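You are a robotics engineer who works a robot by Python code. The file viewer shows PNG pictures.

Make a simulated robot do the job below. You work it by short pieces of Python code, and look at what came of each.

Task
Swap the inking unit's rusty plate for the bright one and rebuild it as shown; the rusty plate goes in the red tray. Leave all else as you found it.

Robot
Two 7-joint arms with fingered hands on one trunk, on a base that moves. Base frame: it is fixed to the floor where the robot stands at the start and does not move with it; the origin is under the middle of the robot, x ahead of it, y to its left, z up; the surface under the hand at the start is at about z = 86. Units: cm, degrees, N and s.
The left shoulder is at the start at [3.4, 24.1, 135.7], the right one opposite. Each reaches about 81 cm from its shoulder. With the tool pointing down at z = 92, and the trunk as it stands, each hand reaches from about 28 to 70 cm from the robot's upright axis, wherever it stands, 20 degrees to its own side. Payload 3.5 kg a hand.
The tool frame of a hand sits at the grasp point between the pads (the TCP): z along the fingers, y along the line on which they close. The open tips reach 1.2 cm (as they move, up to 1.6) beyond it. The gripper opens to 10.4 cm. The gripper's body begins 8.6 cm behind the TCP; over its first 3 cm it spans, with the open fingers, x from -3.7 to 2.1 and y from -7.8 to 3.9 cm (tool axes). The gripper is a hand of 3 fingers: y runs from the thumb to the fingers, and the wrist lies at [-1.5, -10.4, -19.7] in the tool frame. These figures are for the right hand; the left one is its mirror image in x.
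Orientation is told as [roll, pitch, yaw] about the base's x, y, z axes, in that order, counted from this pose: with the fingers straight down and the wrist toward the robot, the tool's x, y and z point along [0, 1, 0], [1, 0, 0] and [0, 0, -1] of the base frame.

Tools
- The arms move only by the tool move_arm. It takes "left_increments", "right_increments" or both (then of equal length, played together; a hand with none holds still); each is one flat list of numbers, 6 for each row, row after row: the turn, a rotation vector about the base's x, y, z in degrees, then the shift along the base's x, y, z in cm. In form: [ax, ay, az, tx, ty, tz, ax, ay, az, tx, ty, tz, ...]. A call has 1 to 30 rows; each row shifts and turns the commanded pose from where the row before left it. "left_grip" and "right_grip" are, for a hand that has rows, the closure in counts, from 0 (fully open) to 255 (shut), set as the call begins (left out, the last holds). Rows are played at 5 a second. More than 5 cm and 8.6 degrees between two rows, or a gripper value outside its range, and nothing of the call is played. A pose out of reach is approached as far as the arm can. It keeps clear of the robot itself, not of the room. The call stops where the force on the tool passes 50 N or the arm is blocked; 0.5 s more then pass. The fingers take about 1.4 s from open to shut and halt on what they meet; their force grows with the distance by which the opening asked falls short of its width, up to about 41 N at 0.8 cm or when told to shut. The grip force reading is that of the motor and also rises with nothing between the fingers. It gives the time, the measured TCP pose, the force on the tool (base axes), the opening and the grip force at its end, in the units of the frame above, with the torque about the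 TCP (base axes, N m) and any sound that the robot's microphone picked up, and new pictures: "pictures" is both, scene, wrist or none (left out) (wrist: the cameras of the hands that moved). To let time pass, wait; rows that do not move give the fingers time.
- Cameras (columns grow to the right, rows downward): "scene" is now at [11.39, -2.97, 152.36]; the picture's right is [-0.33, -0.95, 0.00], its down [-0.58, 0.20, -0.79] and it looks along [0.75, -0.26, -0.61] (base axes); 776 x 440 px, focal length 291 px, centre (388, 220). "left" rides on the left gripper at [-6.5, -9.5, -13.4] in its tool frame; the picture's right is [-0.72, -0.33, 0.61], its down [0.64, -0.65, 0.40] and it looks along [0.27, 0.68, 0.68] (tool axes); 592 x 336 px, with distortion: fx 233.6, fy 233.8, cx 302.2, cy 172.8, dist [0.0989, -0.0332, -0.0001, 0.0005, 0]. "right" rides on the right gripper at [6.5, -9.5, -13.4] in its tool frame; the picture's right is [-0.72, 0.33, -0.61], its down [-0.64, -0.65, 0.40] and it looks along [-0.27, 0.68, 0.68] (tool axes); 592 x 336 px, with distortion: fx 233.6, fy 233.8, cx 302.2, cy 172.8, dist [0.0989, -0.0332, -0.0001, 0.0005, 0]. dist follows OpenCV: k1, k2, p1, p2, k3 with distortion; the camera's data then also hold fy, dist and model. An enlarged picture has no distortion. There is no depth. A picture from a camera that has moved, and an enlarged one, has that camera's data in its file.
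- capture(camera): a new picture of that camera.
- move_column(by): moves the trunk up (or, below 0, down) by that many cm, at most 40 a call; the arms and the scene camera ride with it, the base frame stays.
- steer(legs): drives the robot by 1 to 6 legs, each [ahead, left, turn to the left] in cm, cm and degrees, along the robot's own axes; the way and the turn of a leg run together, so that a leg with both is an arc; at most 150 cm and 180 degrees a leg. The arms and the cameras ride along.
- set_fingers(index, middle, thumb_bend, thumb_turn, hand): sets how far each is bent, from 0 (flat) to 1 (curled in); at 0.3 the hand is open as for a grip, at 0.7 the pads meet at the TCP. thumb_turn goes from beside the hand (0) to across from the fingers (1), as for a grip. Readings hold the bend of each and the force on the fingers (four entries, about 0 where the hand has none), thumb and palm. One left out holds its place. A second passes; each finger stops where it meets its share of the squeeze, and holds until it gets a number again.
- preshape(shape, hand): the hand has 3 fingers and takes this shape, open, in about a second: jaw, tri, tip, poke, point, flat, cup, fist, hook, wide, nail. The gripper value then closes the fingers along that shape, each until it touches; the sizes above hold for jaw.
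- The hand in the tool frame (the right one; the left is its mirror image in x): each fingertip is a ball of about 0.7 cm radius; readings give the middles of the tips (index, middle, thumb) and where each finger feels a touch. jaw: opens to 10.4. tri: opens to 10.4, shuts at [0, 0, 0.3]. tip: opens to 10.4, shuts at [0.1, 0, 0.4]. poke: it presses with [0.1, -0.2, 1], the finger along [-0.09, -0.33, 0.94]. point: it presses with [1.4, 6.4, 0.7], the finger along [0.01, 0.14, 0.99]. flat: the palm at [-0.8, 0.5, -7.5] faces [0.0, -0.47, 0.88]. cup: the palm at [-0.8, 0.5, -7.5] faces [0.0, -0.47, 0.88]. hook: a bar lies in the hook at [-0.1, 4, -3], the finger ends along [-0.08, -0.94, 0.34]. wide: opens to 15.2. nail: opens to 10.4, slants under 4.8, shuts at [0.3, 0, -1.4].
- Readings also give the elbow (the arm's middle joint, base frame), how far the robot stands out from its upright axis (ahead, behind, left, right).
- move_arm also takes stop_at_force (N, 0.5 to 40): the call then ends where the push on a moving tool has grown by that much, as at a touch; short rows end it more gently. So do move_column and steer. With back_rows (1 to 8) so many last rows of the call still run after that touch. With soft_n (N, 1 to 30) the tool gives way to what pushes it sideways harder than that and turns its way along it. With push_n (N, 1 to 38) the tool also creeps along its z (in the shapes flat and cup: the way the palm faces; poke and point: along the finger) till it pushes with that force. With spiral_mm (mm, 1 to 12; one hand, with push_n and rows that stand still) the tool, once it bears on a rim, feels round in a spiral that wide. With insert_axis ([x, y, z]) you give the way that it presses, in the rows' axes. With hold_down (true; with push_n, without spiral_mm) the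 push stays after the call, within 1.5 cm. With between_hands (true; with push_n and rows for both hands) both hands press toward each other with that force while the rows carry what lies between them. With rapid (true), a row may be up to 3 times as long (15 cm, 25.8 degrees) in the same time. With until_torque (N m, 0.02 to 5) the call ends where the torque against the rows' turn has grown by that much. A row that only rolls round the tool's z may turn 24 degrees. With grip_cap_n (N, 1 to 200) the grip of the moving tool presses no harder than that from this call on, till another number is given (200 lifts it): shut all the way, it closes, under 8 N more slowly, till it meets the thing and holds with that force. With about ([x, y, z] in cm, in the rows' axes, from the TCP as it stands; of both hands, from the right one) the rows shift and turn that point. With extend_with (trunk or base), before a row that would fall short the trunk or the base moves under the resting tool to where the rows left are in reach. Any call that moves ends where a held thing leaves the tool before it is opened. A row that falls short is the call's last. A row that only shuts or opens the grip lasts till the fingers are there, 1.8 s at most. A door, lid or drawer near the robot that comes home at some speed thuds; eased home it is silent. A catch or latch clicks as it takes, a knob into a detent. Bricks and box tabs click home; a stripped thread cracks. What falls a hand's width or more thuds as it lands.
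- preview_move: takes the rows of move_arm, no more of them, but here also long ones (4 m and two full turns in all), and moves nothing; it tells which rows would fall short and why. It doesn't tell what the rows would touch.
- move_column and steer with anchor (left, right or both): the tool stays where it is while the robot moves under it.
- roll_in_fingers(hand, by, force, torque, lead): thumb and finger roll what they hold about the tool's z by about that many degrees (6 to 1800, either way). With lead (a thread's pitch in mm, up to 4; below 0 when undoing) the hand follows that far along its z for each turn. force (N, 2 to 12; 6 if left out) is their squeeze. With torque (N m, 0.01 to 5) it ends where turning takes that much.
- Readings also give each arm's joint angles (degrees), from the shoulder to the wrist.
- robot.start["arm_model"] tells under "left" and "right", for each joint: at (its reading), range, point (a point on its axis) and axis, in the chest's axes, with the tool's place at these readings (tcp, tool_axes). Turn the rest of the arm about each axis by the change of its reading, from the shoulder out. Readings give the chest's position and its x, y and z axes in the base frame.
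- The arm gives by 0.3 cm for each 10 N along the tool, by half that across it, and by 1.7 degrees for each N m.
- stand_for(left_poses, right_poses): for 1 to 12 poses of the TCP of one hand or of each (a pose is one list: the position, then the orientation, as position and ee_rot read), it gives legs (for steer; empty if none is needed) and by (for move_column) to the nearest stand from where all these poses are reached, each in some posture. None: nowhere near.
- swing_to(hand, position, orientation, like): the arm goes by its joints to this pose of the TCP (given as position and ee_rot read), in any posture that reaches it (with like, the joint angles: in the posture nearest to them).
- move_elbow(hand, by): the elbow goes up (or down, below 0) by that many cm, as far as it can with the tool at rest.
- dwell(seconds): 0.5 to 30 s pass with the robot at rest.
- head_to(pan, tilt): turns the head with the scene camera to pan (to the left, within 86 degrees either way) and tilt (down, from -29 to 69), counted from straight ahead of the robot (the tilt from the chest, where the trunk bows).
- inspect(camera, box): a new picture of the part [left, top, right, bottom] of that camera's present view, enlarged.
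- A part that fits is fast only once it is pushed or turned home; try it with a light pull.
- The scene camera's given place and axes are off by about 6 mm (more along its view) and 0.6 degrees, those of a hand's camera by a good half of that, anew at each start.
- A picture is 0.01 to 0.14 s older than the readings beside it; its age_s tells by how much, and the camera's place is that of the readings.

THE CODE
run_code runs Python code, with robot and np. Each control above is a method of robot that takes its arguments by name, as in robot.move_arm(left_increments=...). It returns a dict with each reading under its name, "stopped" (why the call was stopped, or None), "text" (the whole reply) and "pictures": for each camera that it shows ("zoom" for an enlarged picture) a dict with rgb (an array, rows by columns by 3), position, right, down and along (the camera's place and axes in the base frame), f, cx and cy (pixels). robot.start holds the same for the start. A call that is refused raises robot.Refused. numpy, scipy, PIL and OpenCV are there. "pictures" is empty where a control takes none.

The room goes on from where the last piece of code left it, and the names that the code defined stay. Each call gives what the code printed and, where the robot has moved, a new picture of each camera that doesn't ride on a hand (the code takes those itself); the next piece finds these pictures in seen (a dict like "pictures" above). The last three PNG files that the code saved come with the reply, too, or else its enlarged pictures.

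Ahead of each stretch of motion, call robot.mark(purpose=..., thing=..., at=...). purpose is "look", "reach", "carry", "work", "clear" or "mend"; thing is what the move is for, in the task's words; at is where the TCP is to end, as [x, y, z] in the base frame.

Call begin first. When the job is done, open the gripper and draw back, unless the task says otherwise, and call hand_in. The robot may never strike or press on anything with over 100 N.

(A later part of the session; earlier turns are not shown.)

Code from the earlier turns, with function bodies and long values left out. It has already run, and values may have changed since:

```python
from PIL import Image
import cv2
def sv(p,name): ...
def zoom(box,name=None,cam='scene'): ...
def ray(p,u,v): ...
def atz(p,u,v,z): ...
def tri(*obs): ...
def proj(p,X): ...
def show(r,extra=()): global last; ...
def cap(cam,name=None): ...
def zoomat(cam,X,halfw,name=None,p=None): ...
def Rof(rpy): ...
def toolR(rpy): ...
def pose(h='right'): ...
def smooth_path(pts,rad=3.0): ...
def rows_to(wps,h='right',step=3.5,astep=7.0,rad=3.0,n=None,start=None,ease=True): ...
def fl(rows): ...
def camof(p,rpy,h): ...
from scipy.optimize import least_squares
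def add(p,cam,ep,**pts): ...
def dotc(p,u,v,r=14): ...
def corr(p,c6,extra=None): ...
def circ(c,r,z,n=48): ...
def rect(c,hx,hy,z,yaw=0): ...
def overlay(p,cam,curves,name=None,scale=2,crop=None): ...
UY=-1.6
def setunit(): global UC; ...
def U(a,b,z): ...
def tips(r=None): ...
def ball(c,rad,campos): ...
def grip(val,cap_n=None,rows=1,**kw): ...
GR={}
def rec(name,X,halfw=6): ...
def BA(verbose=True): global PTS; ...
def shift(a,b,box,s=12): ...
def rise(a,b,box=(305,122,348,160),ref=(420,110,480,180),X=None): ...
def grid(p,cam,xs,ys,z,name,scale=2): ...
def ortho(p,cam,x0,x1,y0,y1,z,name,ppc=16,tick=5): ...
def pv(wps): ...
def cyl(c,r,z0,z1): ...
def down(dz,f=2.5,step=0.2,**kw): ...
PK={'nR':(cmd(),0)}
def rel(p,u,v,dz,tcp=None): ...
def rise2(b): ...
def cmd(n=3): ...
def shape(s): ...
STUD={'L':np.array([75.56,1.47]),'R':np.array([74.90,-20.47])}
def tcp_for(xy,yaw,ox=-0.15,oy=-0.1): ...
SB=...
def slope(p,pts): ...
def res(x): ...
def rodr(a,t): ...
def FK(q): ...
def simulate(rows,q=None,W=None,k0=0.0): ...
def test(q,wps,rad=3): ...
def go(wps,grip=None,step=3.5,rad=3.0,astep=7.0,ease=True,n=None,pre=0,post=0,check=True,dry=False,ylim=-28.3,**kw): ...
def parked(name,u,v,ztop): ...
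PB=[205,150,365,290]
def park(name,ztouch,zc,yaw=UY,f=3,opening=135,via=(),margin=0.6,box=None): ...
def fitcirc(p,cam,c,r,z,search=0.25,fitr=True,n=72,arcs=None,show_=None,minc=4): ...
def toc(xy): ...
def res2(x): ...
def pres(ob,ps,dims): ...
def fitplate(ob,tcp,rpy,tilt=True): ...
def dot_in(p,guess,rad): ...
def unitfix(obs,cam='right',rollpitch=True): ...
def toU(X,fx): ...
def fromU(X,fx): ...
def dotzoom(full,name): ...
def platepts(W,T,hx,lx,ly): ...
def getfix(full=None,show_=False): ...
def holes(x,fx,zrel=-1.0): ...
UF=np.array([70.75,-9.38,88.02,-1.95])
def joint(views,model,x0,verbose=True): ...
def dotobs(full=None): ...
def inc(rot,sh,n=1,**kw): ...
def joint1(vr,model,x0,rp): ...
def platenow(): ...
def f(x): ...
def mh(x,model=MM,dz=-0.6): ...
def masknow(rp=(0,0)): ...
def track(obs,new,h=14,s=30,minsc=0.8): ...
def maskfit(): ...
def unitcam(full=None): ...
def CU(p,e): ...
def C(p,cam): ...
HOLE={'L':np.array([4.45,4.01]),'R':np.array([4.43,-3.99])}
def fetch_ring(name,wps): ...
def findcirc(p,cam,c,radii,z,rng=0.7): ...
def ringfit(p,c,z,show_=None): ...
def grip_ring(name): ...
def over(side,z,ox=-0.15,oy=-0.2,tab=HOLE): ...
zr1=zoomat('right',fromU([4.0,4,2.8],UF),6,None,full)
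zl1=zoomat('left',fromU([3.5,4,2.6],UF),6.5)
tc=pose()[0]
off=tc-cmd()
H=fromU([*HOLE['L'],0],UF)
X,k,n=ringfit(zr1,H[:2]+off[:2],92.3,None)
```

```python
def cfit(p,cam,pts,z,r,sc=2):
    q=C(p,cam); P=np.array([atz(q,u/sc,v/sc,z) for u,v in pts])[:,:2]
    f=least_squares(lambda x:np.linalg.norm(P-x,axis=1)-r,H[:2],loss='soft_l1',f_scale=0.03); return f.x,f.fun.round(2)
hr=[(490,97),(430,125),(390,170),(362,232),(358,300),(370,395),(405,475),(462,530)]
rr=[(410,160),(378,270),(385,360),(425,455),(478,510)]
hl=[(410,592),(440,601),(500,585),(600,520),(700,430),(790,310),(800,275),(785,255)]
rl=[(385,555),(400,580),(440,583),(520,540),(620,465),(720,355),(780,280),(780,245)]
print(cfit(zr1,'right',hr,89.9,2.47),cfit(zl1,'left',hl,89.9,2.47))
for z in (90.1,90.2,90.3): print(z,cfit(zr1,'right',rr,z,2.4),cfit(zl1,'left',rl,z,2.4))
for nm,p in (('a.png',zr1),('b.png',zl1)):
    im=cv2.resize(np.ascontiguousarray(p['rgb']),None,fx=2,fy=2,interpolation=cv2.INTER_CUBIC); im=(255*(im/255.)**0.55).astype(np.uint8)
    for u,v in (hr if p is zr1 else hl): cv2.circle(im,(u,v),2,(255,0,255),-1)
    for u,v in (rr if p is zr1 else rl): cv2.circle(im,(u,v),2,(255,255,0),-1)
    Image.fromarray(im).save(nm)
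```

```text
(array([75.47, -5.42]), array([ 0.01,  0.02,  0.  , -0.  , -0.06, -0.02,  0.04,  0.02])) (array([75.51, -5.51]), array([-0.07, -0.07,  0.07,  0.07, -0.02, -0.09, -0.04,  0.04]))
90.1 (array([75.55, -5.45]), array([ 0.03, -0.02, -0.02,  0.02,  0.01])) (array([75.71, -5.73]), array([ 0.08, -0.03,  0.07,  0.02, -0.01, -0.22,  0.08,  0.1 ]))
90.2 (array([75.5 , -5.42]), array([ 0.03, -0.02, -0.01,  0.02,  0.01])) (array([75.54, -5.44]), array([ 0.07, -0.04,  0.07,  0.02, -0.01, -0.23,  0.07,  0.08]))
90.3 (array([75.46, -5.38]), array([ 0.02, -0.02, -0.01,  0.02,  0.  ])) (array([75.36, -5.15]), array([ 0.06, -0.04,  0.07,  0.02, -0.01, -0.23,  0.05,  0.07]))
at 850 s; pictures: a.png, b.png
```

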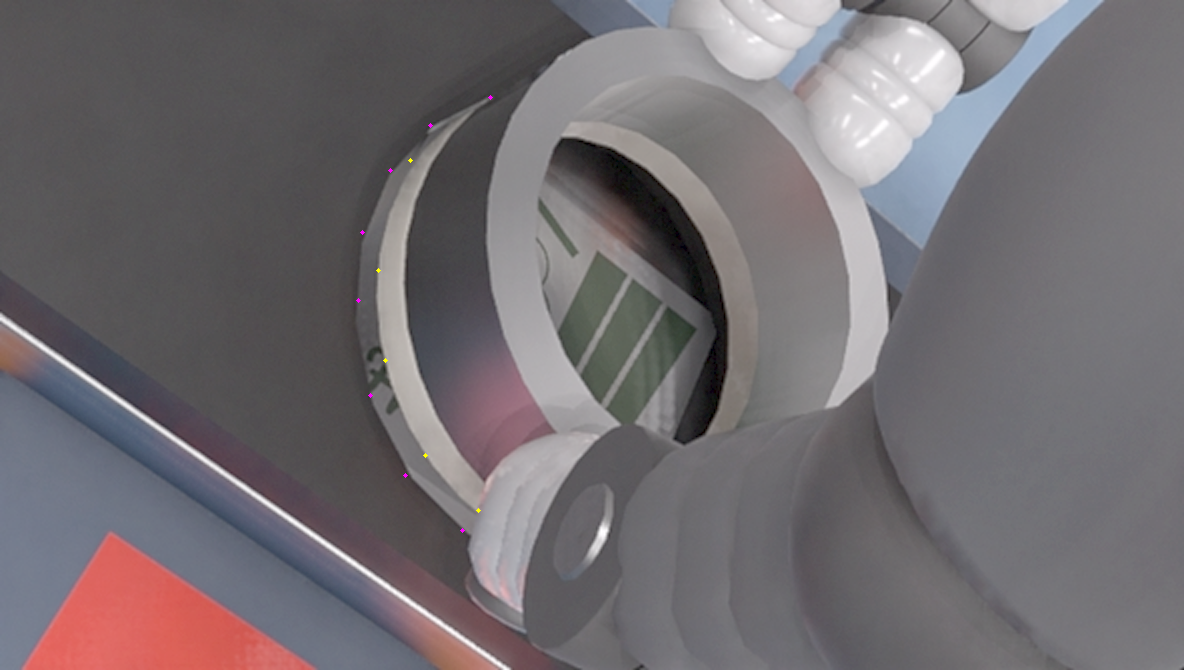

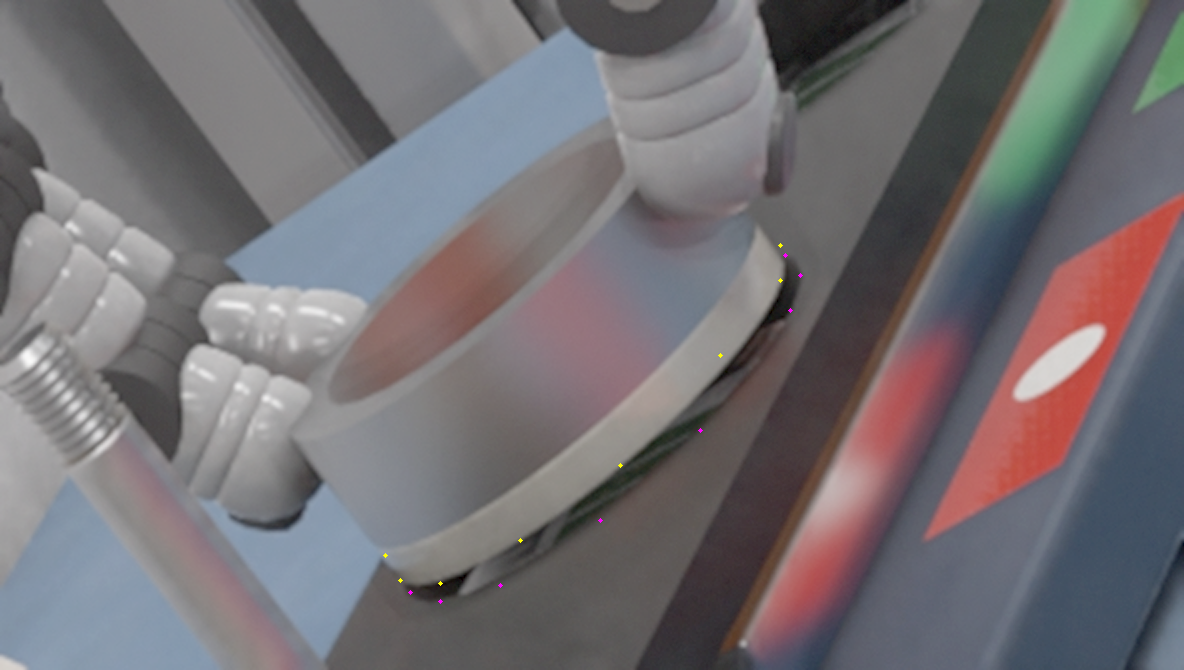

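```python
robot.mark(purpose='carry',thing='left ring',at=[75.57,-5.39,90.9])
rows=[[0,0,0,-0.03,0,-0.12]]+[[0,0,0,0,0,-0.2]]*6
r=robot.move_arm(right_increments=fl(np.array(rows)),stop_at_force=3); show(r); print(cmd())
zoom(PB,'a.png','right'); zoomat('left',[75.4,-5.5,90.5],5,'b.png')
```

```text
t: 851.8 | stopped: None | position: [75.46, -5.45, 91.01] | ee_rot: [0.3, 0.0, -1.8] | contact_force: [0.2, -0.7, 1.6] | moment: [0.0, -0.03, 0.0] | opening: 3.88 | grip_force: 10.3 | finger forces: [7.5, 3.8, 0.1, 0.0, 10.0, 0.0] | fingertips: [[0.57, 2.55, 0.37], [-1.15, 2.42, 0.44], [0.07, -3.09, 0.3]] | joint angles: [48.5, 11.3, -28.0, 64.0, 13.6, -66.0, 23.0] | elbow: [38.44, -14.83, 107.98] | stands out: [70.7, 24.0, 56.6, 35.6]
   >> right joints allow a turn about the tool's z of: [60.0, -60.0]
[75.57 -5.39 90.9 ]
at 852 s; pictures: scene, a.png, b.png
```

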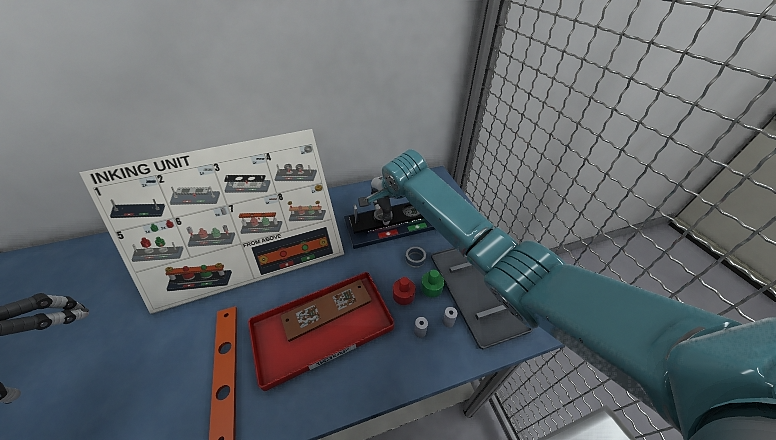

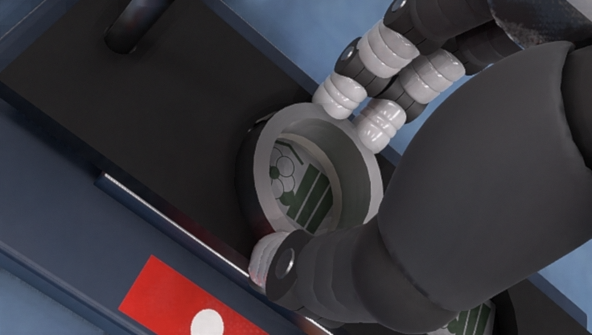

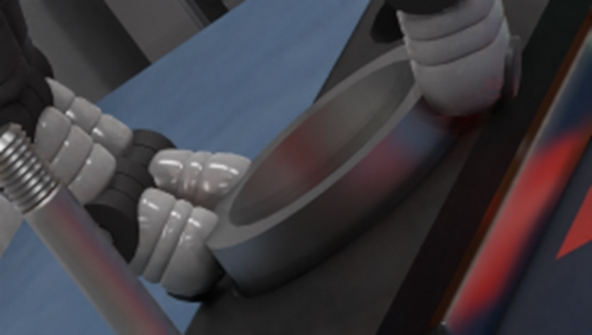

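```python
robot.mark(purpose='clear',thing='left ring',at=[75.57,-5.39,93.5])
grip(98,rows=3)
zoom(PB,'a.png','right')
t=tcp_for(PK['rR'][:2],UY,ox=-0.15,oy=-0.2)
robot.mark(purpose='reach',thing='right ring',at=[t[0],t[1],88.2])
c=cmd()
go([([c[0],c[1],94.2],UY),([t[0],t[1],94.2],UY),([t[0],t[1],90.2],UY)],rad=2.0)
zoomat('right',PK['rR'],7,'b.png'); zoomat('left',[75.2,-7.5,90.5],7,'c.png')
```

```text
t: 853.5 | stopped: None | position: [75.4, -5.46, 90.91] | ee_rot: [0.3, 0.1, -1.8] | contact_force: [-0.2, -0.2, 0.0] | moment: [0.02, 0.0, 0.03] | opening: 6.64 | grip_force: 0.0 | finger forces: [0.1, 0.0, 0.0, 0.0, 0.1, 0.0] | fingertips: [[0.59, 3.9, 0.31], [-1.07, 4.05, 0.36], [0.02, -4.05, 0.3]] | joint angles: [48.5, 11.2, -28.0, 63.8, 13.6, -66.0, 23.0] | elbow: [38.14, -14.48, 108.24] | stands out: [71.5, 24.0, 56.6, 35.6]
   >> right joints allow a turn about the tool's z of: [60.0, -60.0]
elbow ymin -22.1 zmin 102.5 wrist ymin -10.3 q end [ 24.  25. -24. 104.  14. -78.  29.]
t: 855.4 | stopped: None | position: [62.35, -9.18, 90.24] | ee_rot: [0.1, 0.1, -1.8] | contact_force: [-0.2, -0.3, 0.5] | moment: [-0.02, 0.01, 0.04] | opening: 6.64 | grip_force: 0.1 | finger forces: [0.0, 0.0, 0.1, 0.1, 0.1, 0.1] | fingertips: [[0.59, 3.9, 0.31], [-1.09, 3.92, 0.35], [0.02, -4.05, 0.3]] | joint angles: [24.2, 25.5, -23.7, 103.9, 14.5, -78.0, 29.5] | elbow: [27.87, -22.31, 102.64] | stands out: [58.4, 24.0, 56.6, 43.2]
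   >> right joints allow a turn about the tool's z of: [150.0, -130.0]
at 855 s; pictures: scene, a.png, b.png, c.png
```

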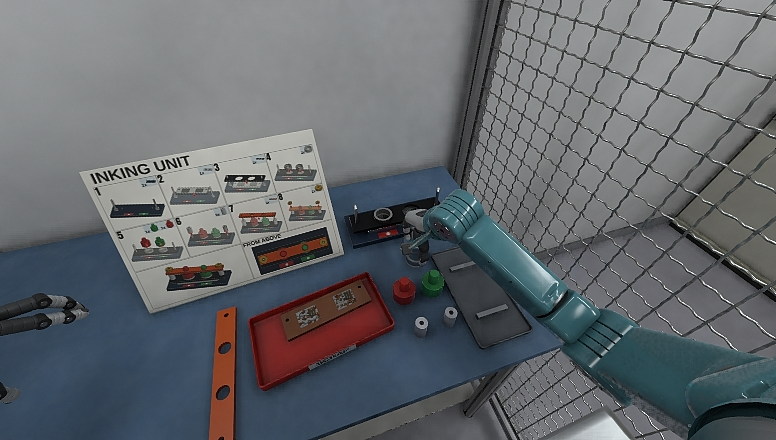

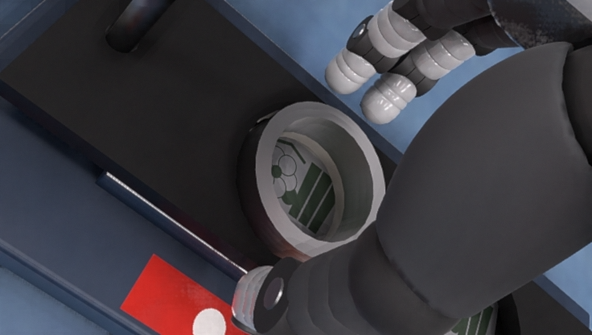

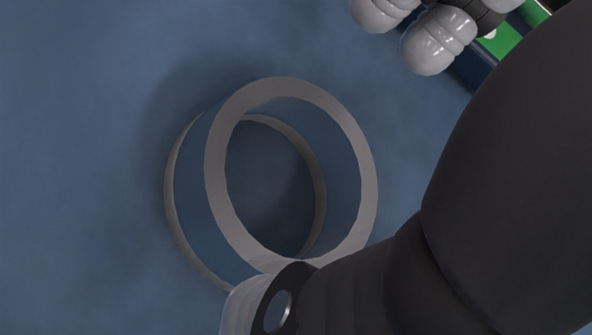

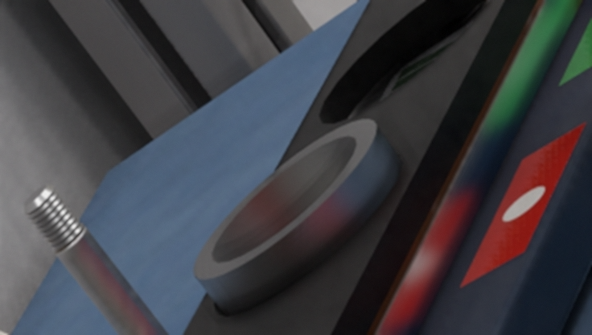

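```python
grip_ring('rR'); print(cmd())
```

```text
ring (array([62.11, -9.17]), np.float64(2.3624095926049904), 59) (array([62.11, -9.17]), np.float64(1.8565492658039733), 67)
[62.13 -9.09] 0.9846220512809398 126 [-0.02 -0.08  0.05]
t: 856.7 | stopped: None | position: [62.22, -8.96, 88.23] | ee_rot: [-0.1, -0.1, -1.3] | contact_force: [0.4, 0.2, -0.3] | moment: [0.0, -0.04, 0.0] | opening: 6.64 | grip_force: 0.1 | finger forces: [0.0, 0.1, 0.1, 0.0, 0.0, 0.0] | fingertips: [[0.59, 3.9, 0.31], [-1.09, 3.92, 0.35], [0.02, -4.05, 0.3]] | joint angles: [22.9, 25.0, -24.5, 101.5, 13.1, -74.5, 29.4] | elbow: [26.96, -21.83, 102.4] | stands out: [58.3, 24.0, 56.6, 42.9]
   >> right joints allow a turn about the tool's z of: [140.0, -130.0]
t: 859.3 | stopped: None | position: [62.25, -8.97, 88.25] | ee_rot: [-0.2, -0.1, -1.3] | contact_force: [-0.3, -0.2, -0.2] | moment: [-0.02, 0.01, 0.01] | opening: 3.92 | grip_force: 6.9 | finger forces: [3.8, 3.6, 0.1, 0.0, 6.9, 0.1] | fingertips: [[0.61, 2.45, 0.42], [-1.11, 2.57, 0.37], [0.01, -3.14, 0.28]] | joint angles: [22.9, 25.0, -24.5, 101.6, 13.1, -74.5, 29.4] | elbow: [26.96, -21.83, 102.4] | stands out: [57.5, 24.0, 56.6, 42.9]
   >> right joints allow a turn about the tool's z of: [140.0, -130.0]
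[[0.54, 1.93, 0.37], [-1.05, 2.04, 0.38], [-0.09, -2.61, 0.28]]
[62.3  -8.95 88.26]
at 859 s; pictures: scene, a.png, b.png
```

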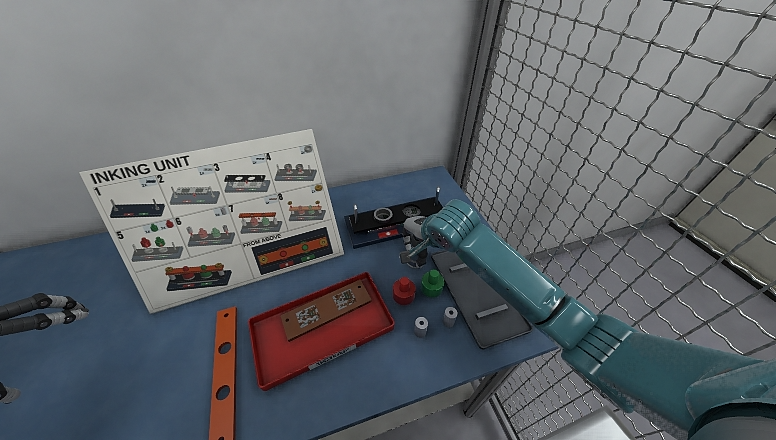

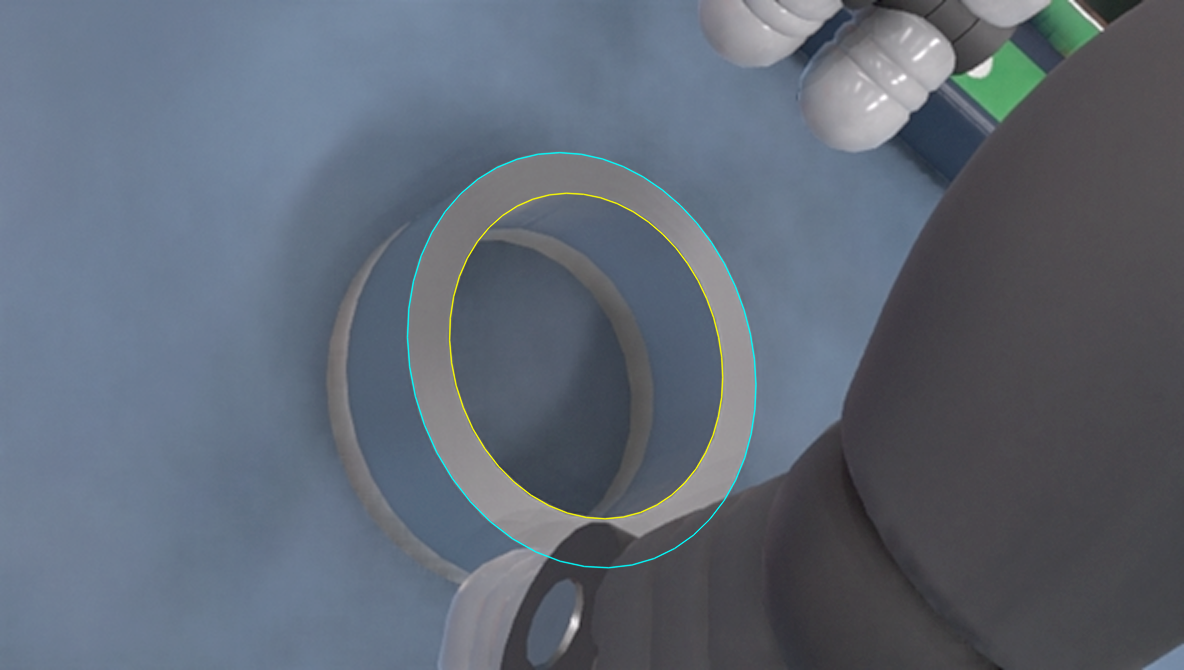

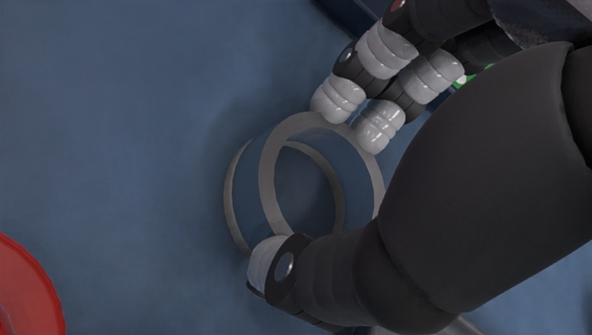

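```python
H=fromU([*HOLE['R'],0],UF); t=H[:2]+[0.24,0.13]
robot.mark(purpose='carry',thing='right ring',at=[t[0],t[1],90.9])
c=cmd()
go([([c[0],c[1],94.2],UY),([t[0],t[1],94.2],UY),([t[0],t[1],92.2],UY)],rad=1.8,step=3.0,post=1)
print(cmd())
zr2=zoomat('right',[H[0],H[1],91],5,None); zl2=zoomat('left',[H[0],H[1],90.8],4,None)
def big(p,nm,g=0.55,pts=()):
    im=cv2.resize(np.ascontiguousarray(p['rgb']),None,fx=2,fy=2,interpolation=cv2.INTER_CUBIC); im=(255*(im/255.)**g).astype(np.uint8)
    for u,v in pts: cv2.circle(im,(int(u),int(v)),2,(255,0,255),-1)
    Image.fromarray(im).save(nm)
big(zr2,'a.png'); big(zl2,'b.png')
```

```text
elbow ymin -22.2 zmin 102.5 wrist ymin -14.6 q end [ 48.  20. -24.  66.  21. -66.  15.]
t: 861.5 | stopped: None | position: [75.36, -13.35, 92.13] | ee_rot: [-0.1, 0.0, -1.3] | contact_force: [-0.6, 0.3, -1.2] | moment: [-0.02, -0.02, 0.0] | opening: 3.83 | grip_force: 9.8 | finger forces: [5.6, 4.3, 0.0, 0.1, 9.5, 0.0] | fingertips: [[0.57, 2.28, 0.43], [-1.1, 2.4, 0.38], [0.13, -3.11, 0.32]] | joint angles: [47.8, 19.2, -23.3, 65.6, 21.2, -65.8, 14.5] | elbow: [37.63, -19.07, 108.46] | stands out: [70.6, 24.0, 56.6, 39.7]
   >> right joints allow a turn about the tool's z of: [70.0, -50.0]
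[ 75.32 -13.39  92.21]
at 862 s; pictures: scene, a.png, b.png
```

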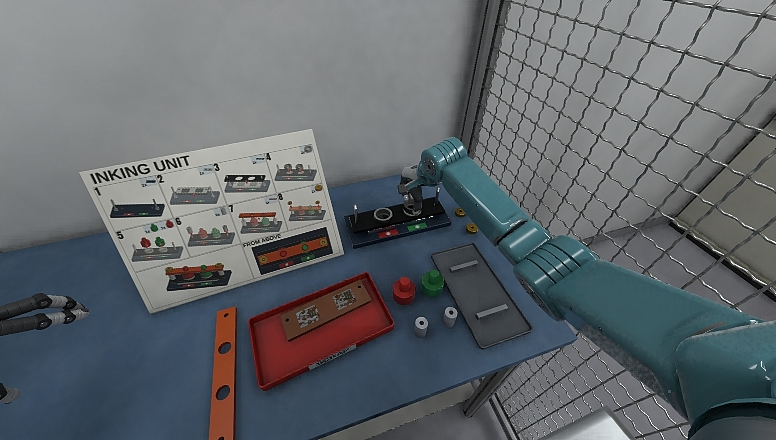

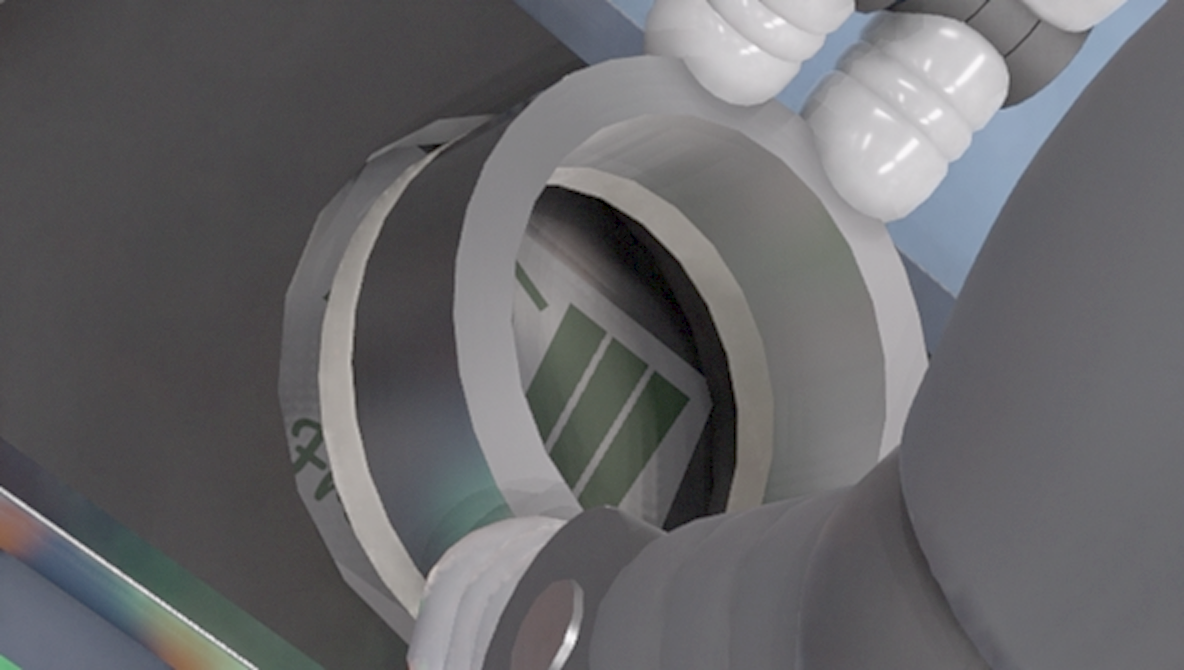

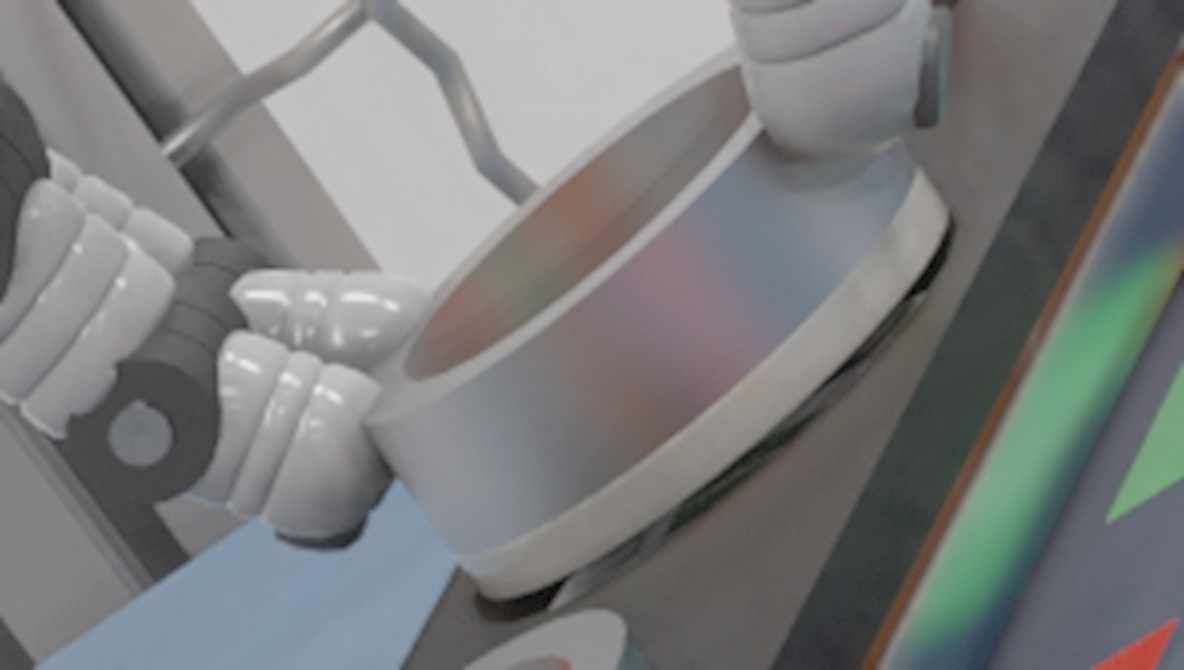

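```python
hr=[(490,115),(437,120),(368,157),(317,215),(285,295),(278,385),(297,487),(343,578),(408,640)]
rr=[(425,158),(372,205),(335,278),(319,380),(333,470),(365,555),(415,615)]
hl=[(474,598),(490,616),(520,620),(552,612),(620,578),(720,505),(820,415),(905,320),(945,260),(953,232)]
rl=[(476,585),(500,600),(545,590),(620,545),(700,487),(800,400),(880,315),(935,255),(950,218)]
hR_=cfit(zr2,'right',hr,89.9,2.47); hL_=cfit(zl2,'left',hl,89.9,2.47); print(hR_,hL_)
for z in (90.1,90.15,90.2,90.3): a=cfit(zr2,'right',rr,z,2.4); b=cfit(zl2,'left',rl,z,2.4); print(z,a[0]-hR_[0],b[0]-hL_[0],a[1],b[1])
big(zr2,'a.png',pts=hr+rr); big(zl2,'b.png',pts=hl+rl)
```

```text
(array([ 75.03, -13.56]), array([-0.02,  0.01,  0.  ,  0.01,  0.  , -0.01,  0.  ,  0.01, -0.02])) (array([ 75.27, -13.54]), array([-0.03, -0.12, -0.06,  0.01,  0.09,  0.05, -0.02, -0.05, -0.02, -0.02]))
90.1 [ 0.   -0.23] [-0.08 -0.04] [-0.01  0.01 -0.    0.   -0.01  0.02 -0.01] [-0.02  0.02  0.1   0.02 -0.02 -0.07 -0.08  0.13  0.08]
90.15 [-0.02 -0.21] [-0.16  0.12] [-0.01  0.01 -0.    0.   -0.01  0.02 -0.01] [-0.02  0.02  0.1   0.02 -0.02 -0.07 -0.08  0.12  0.07]
90.2 [-0.05 -0.2 ] [-0.25  0.29] [-0.01  0.01 -0.    0.   -0.01  0.02 -0.02] [-0.03  0.02  0.1   0.02 -0.02 -0.07 -0.09  0.11  0.07]
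90.3 [-0.1  -0.17] [-0.42  0.61] [-0.01  0.01  0.    0.01 -0.01  0.02 -0.02] [-0.03  0.02  0.1   0.02 -0.02 -0.07 -0.1   0.1   0.05]
at 862 s; pictures: a.png, b.png
```

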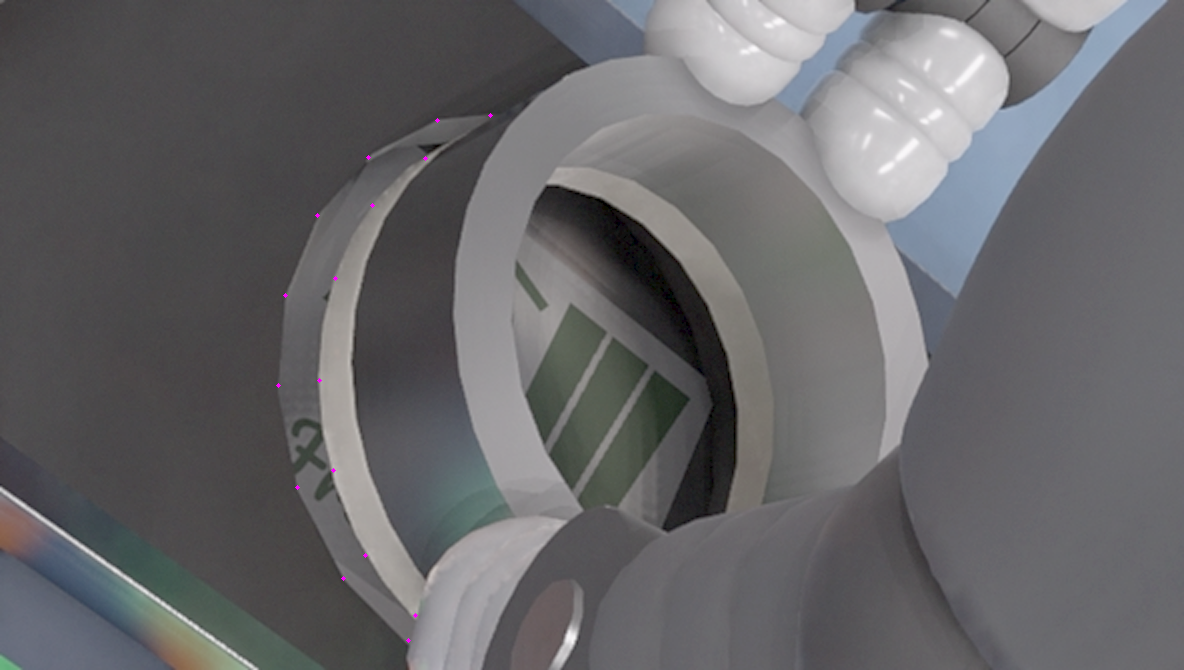

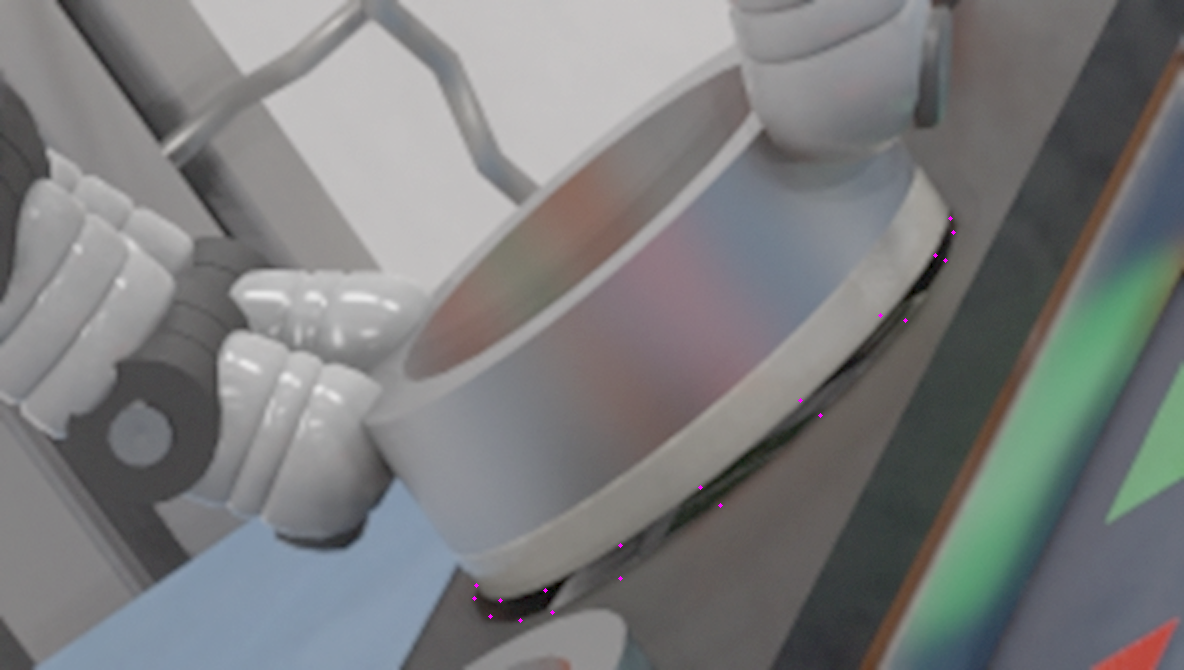

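```python
print(ringfit(zr2,hR_[0]+[0,-0.1],92.15), cfit(zr2,'right',rr,90.15,2.4)[0])
inc([0,0,0],[0.0,0.2,0],n=1)
zr3=zoomat('right',[H[0],H[1],91],5,None); big(zr3,'a.png'); print(cmd())
```

```text
ring (array([ 74.99, -13.74]), np.float64(2.349216223934338), 41) (array([ 74.99, -13.75]), np.float64(1.8503994798565415), 51)
(array([ 74.99, -13.75]), np.float64(0.9802421898510087), 92) [ 75.01 -13.77]
t: 862.2 | stopped: None | position: [75.21, -13.21, 92.24] | ee_rot: [-0.1, -0.1, -1.3] | contact_force: [-0.1, -0.1, -0.7] | moment: [-0.03, -0.02, -0.03] | opening: 3.83 | grip_force: 10.1 | finger forces: [5.7, 4.2, 0.0, 0.0, 9.6, 0.0] | fingertips: [[0.57, 2.28, 0.43], [-1.1, 2.4, 0.38], [0.13, -3.11, 0.32]] | joint angles: [47.6, 19.1, -23.4, 66.0, 20.9, -65.9, 14.8] | elbow: [37.46, -19.02, 108.56] | stands out: [70.5, 24.0, 56.6, 39.6]
   >> right joints allow a turn about the tool's z of: [70.0, -50.0]
[ 75.32 -13.19  92.21]
at 862 s; pictures: scene, a.png
```

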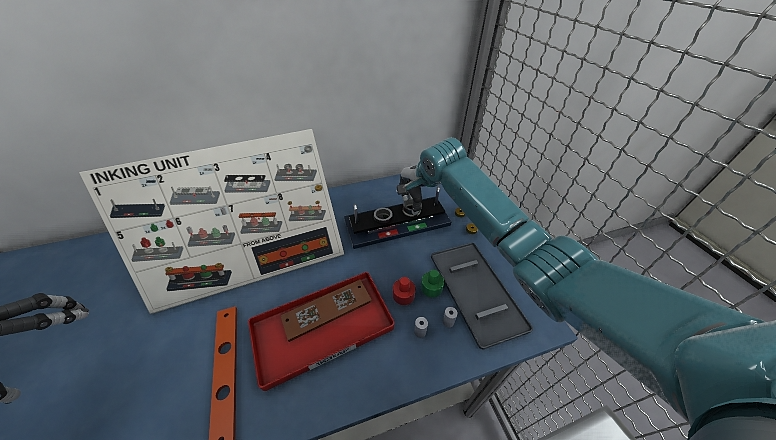

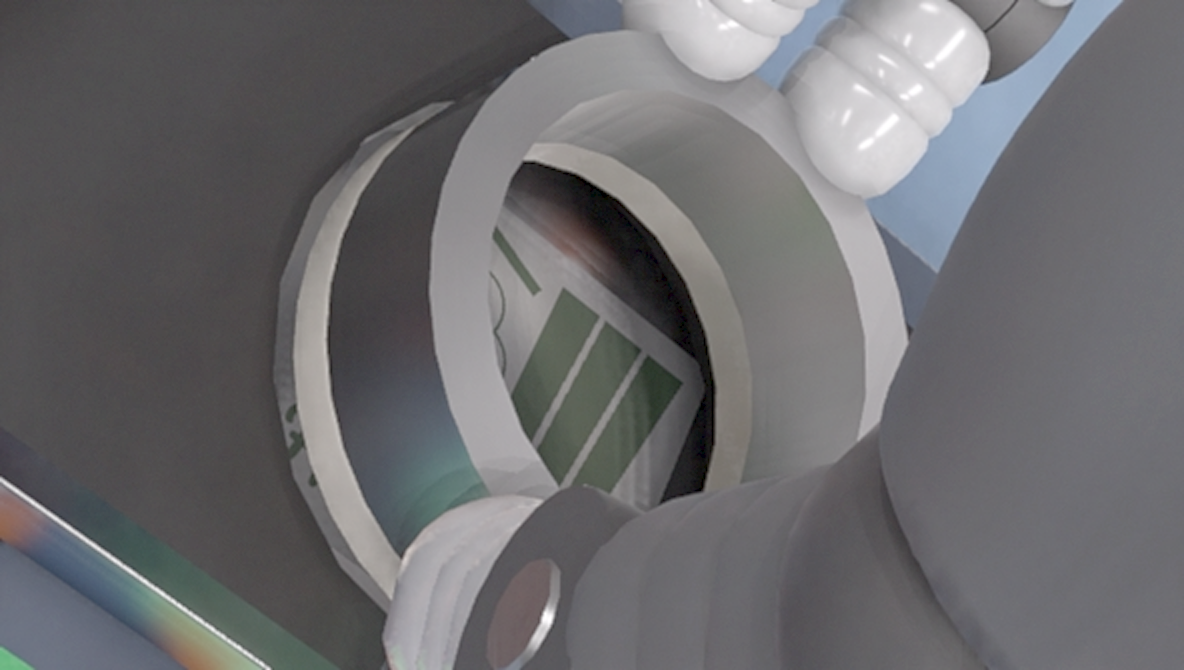

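```python
down(1.25,f=3,step=0.2); print(cmd())
zoom(PB,'a.png','right'); zoomat('left',[75.2,-10.5,90.5],6,'b.png')
```

```text
t: 864.0 | stopped: None | position: [75.34, -13.21, 91.05] | ee_rot: [-0.1, -0.2, -1.3] | contact_force: [-0.9, -0.2, 1.0] | moment: [-0.03, 0.01, -0.01] | opening: 3.85 | grip_force: 10.7 | finger forces: [5.6, 4.5, 0.0, 0.0, 10.1, 0.1] | fingertips: [[0.57, 2.28, 0.43], [-1.1, 2.4, 0.38], [0.13, -3.11, 0.32]] | joint angles: [47.1, 18.7, -23.6, 64.6, 20.6, -64.1, 14.6] | elbow: [37.18, -18.86, 107.95] | stands out: [70.5, 24.0, 56.6, 39.4]
   >> right joints allow a turn about the tool's z of: [70.0, -50.0]
[ 75.32 -13.19  90.97]
at 864 s; pictures: scene, a.png, b.png
```

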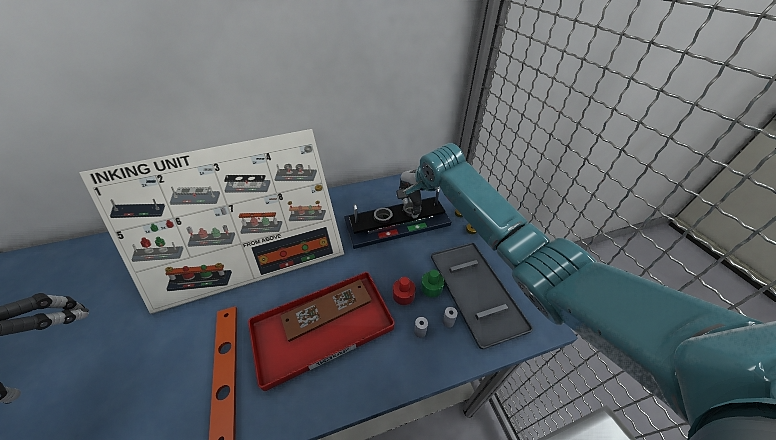

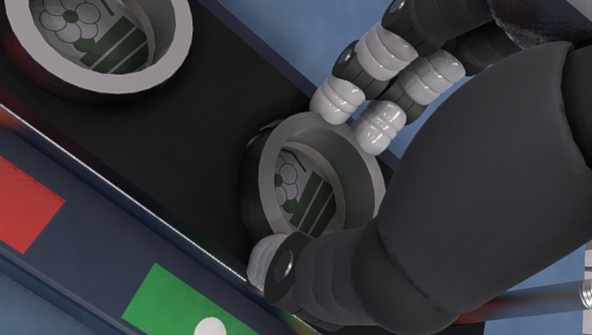

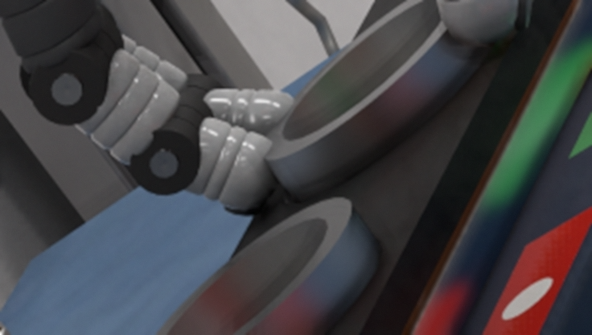

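```python
robot.mark(purpose='clear',thing='right ring',at=[75.3,-13.2,94])
grip(105,rows=3)
zoom(PB,'a.png','right')
t=tcp_for(PK['pL'][:2],UY,ox=-0.15,oy=-0.3)
robot.mark(purpose='reach',thing='red plunger',at=[t[0],t[1],91.7])
c=cmd()
go([([c[0],c[1],95.0],UY),([t[0]+3,t[1]-1.2,97.0],UY),([t[0],t[1],96.0],UY),([t[0],t[1],94.2],UY)],rad=2.0,post=1)
zp=zoomat('right',PK['pL']-[0,0,1.5],6,None); big(zp,'b.png',0.7); zoomat('left',[75.2,-9.5,90.5],8,'c.png'); print(cmd())
```

```text
t: 865.6 | stopped: None | position: [75.3, -13.24, 90.88] | ee_rot: [-0.1, -0.1, -1.3] | contact_force: [0.0, 0.0, 0.1] | moment: [0.03, 0.01, -0.02] | opening: 6.2 | grip_force: 0.0 | finger forces: [0.1, 0.0, 0.1, 0.0, 0.0, 0.1] | fingertips: [[0.67, 3.83, 0.41], [-1.13, 3.86, 0.42], [-0.02, -3.97, 0.34]] | joint angles: [47.1, 18.7, -23.6, 64.5, 20.6, -64.0, 14.6] | elbow: [37.18, -18.86, 107.95] | stands out: [71.3, 24.0, 56.6, 39.4]
   >> right joints allow a turn about the tool's z of: [70.0, -50.0]
elbow ymin -20.7 zmin 100.9 wrist ymin -14.3 q end [ 19.  23. -30. 125.   6. -95.  38.]
t: 868.2 | stopped: None | position: [53.93, -2.52, 94.18] | ee_rot: [0.0, -0.1, -1.9] | contact_force: [-0.4, -0.6, -0.7] | moment: [0.02, 0.02, 0.02] | opening: 6.2 | grip_force: 0.1 | finger forces: [0.1, 0.0, 0.0, 0.1, 0.0, 0.0] | fingertips: [[0.62, 3.72, 0.36], [-1.13, 3.86, 0.42], [-0.02, -3.97, 0.34]] | joint angles: [18.9, 23.0, -30.6, 125.4, 5.7, -95.0, 39.0] | elbow: [25.05, -20.57, 101.15] | stands out: [50.0, 24.0, 56.6, 41.5]
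   >> right joints allow a turn about the tool's z of: [50.0, -240.0]
[54.04 -2.58 94.16]
at 868 s; pictures: scene, a.png, b.png, c.png
```

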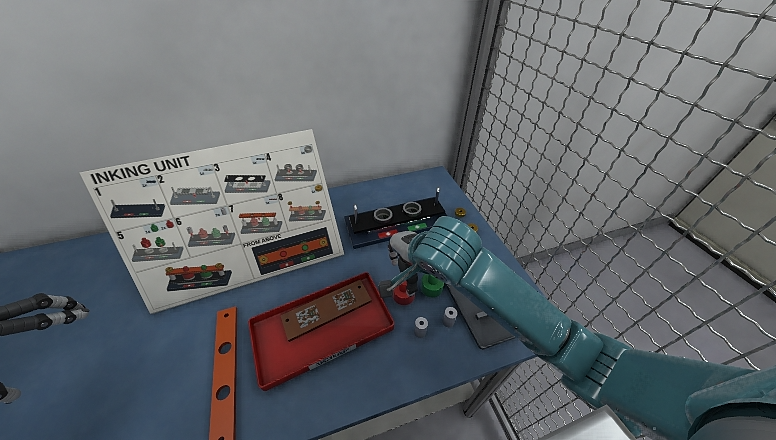

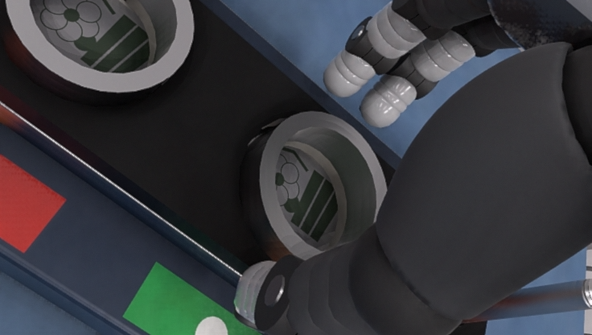

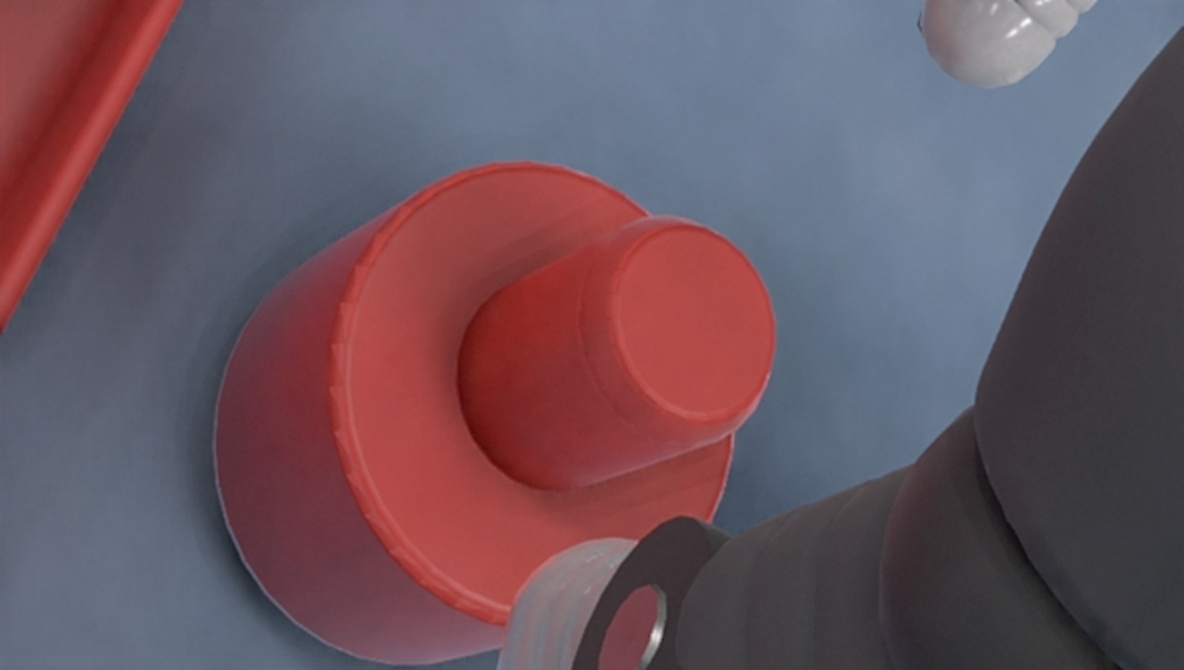

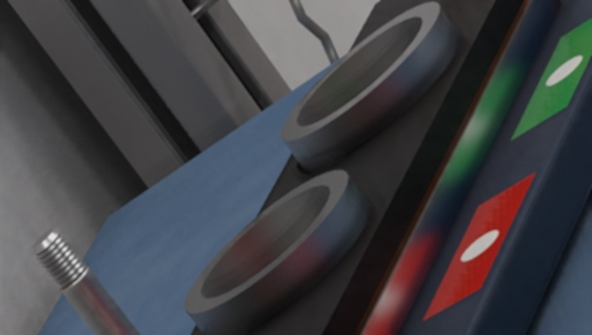

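```python
def cfit(p,cam,pts,z,r=None,sc=2):
    q=C(p,cam); P=np.array([atz(q,u/sc,v/sc,z) for u,v in pts])[:,:2]
    if r is None:
        f=least_squares(lambda x:np.linalg.norm(P-x[:2],axis=1)-x[2],[*P.mean(0),1],loss='soft_l1',f_scale=0.03)
    else:
        f=least_squares(lambda x:np.linalg.norm(P-x,axis=1)-r,H[:2] if np.linalg.norm(H[:2]-P.mean(0))<3 else P.mean(0),loss='soft_l1',f_scale=0.03)
    return f.x,f.fun.round(2)
off=pose()[0]-cmd(); print(off)
print(cfit(zp,'right',[(690,222),(745,255),(775,325),(762,390),(710,420),(655,395),(617,330),(625,260)],92.63+off[2]))
print(cfit(zp,'right',[(525,160),(620,190),(420,190),(350,275),(331,380),(355,490),(420,580),(500,625),(735,450),(715,520)],89.93+off[2]))
print(GR['pL'].keys(), {k:v for k,v in GR['pL'].items() if not isinstance(v,dict)}, GR['pL_park'])
```

```text
[-0.11  0.06  0.02]
(array([53.8 , -2.87,  0.92]), array([ 0.02, -0.02, -0.01,  0.02,  0.01, -0.02, -0.  ,  0.01]))
(array([53.75, -2.85,  2.39]), array([-0.01, -0.01,  0.01,  0.02, -0.  , -0.01, -0.01,  0.  ,  0.  ,  0.01]))
dict_keys(['cmd', 'pose', 'z', 'z2']) {'cmd': array([75.62, -5.37, 95.68]), 'pose': (array([75.72, -5.42, 95.7 ]), array([ 0.1, -0.1, -1.7]))} {'cmd': array([53.91, -2.64, 91.5 ]), 'pose': (array([53.89, -2.65, 91.46]), array([ 0.1, -0.1, -1.7])), 'z': {'position': array([ 44.71,   4.03, 105.  ]), 'right': array([ 0.3 , -0.73,  0.61]), 'down': array([-0.67, -0.62, -0.41]), 'along': array([ 0.68, -0.29, -0.68]), 'f': 569.2, 'cx': 336.6, 'cy': 55.3, 'age_s': 0.044, 'rgb': array([[[148,  49,  48],
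        [149,  50,  48],
        [149,  51,  48],
        ...,
        [100,  88,  92],
        [100,  89,  93],
        [100,  89,  93]],

       [[148,  49,  48],
        [148,  49,  47],
        [150,  51,  48],
        ...,
        [101,  89,  93],
        [ 99,  88,  92],
        [102,  91,  94]],

       [[147,  48,  47],
        [149,  49,  47],
        [151,  51,  49],
        ...,
        [100,  89,  93],
        [101,  90,  94],
        [102,  90,  94]],

       ...,

       [[ 75,  88, 110],
        [ 77,  89, 112],
        [ 76,  88, 112],
        ...,
        [ 61,  60,  62],
        [ 64,  62,  65],
        [ 64,  62,  64]],

       [[ 75,  87, 110],
        [ 75,  88, 111],
        [ 78,  90, 113],
        ...,
        [ 60,  59,  61],
        [ 64,  63,  65],
        [ 64,  62,  65]],

       [[ 76,  89, 112],
        [ 77,  90, 113],
        [ 77,  89, 112],
        ...,
        [ 70,  68,  70],
        [ 64,  62,  64],
        [ 65,  62,  66]]], shape=(335, 592, 3), dtype=uint8)}}
at 868 s; pictures: scene
```

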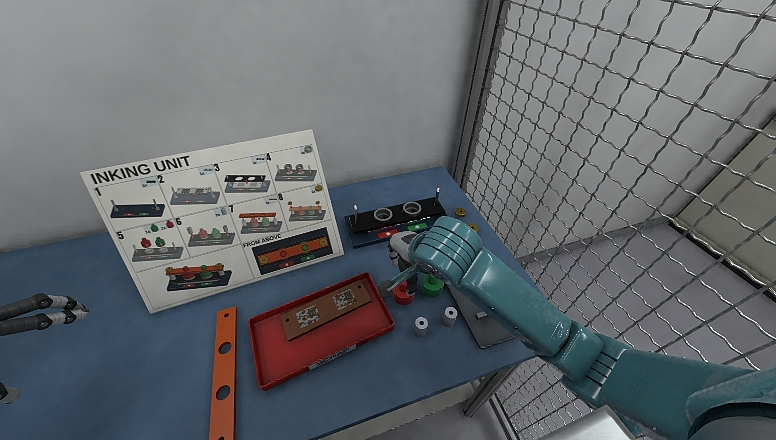

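```python
X=np.array([53.78,-2.86])-off[:2]; t=tcp_for(X,UY,ox=-0.15,oy=-0.3)
r=go([([t[0],t[1],91.6],UY)],grip=135,step=1.0,stop_at_force=4); assert not r['stopped']
r=grip(255,12,rows=8); print(r['right_touch'],cmd())
zg=zoom(PB,'a.png','right'); sv(GR['pL']['z'],'b.png'); sv(GR['pL']['z2'],'c.png')
```

```text
t: 869.6 | stopped: None | position: [54.13, -2.78, 91.6] | ee_rot: [0.0, 0.0, -1.9] | contact_force: [0.6, 0.6, -0.4] | moment: [0.03, -0.03, 0.01] | opening: 4.89 | grip_force: 0.0 | finger forces: [0.0, 0.0, 0.0, 0.0, 0.0, 0.0] | fingertips: [[0.57, 3.06, 0.42], [-1.12, 3.08, 0.42], [0.03, -3.17, 0.31]] | joint angles: [16.5, 23.4, -31.1, 122.2, 4.4, -89.7, 39.4] | elbow: [24.11, -20.97, 100.71] | stands out: [49.8, 24.0, 56.6, 41.8]
   >> right joints allow a turn about the tool's z of: [60.0, -230.0]
t: 872.6 | stopped: None | position: [54.16, -2.79, 91.61] | ee_rot: [0.0, 0.0, -1.9] | contact_force: [0.6, -0.3, -0.1] | moment: [-0.01, -0.04, 0.0] | opening: 1.19 | grip_force: 8.2 | finger forces: [5.9, 2.4, 0.0, 0.0, 7.6, 0.1] | fingertips: [[0.56, 0.99, 0.39], [-1.09, 0.81, 0.28], [-0.01, -1.97, 0.26]] | joint angles: [16.5, 23.5, -31.1, 122.2, 4.4, -89.6, 39.4] | elbow: [24.11, -20.97, 100.71] | stands out: [49.0, 24.0, 56.6, 41.8]
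   >> right joints allow a turn about the tool's z of: [60.0, -230.0]
[[0.47, 0.52, 0.4], [-0.76, 0.29, 0.23], [-0.06, -1.41, 0.3]] [54.2  -2.78 91.58]
at 873 s; pictures: scene, a.png, b.png, c.png
```

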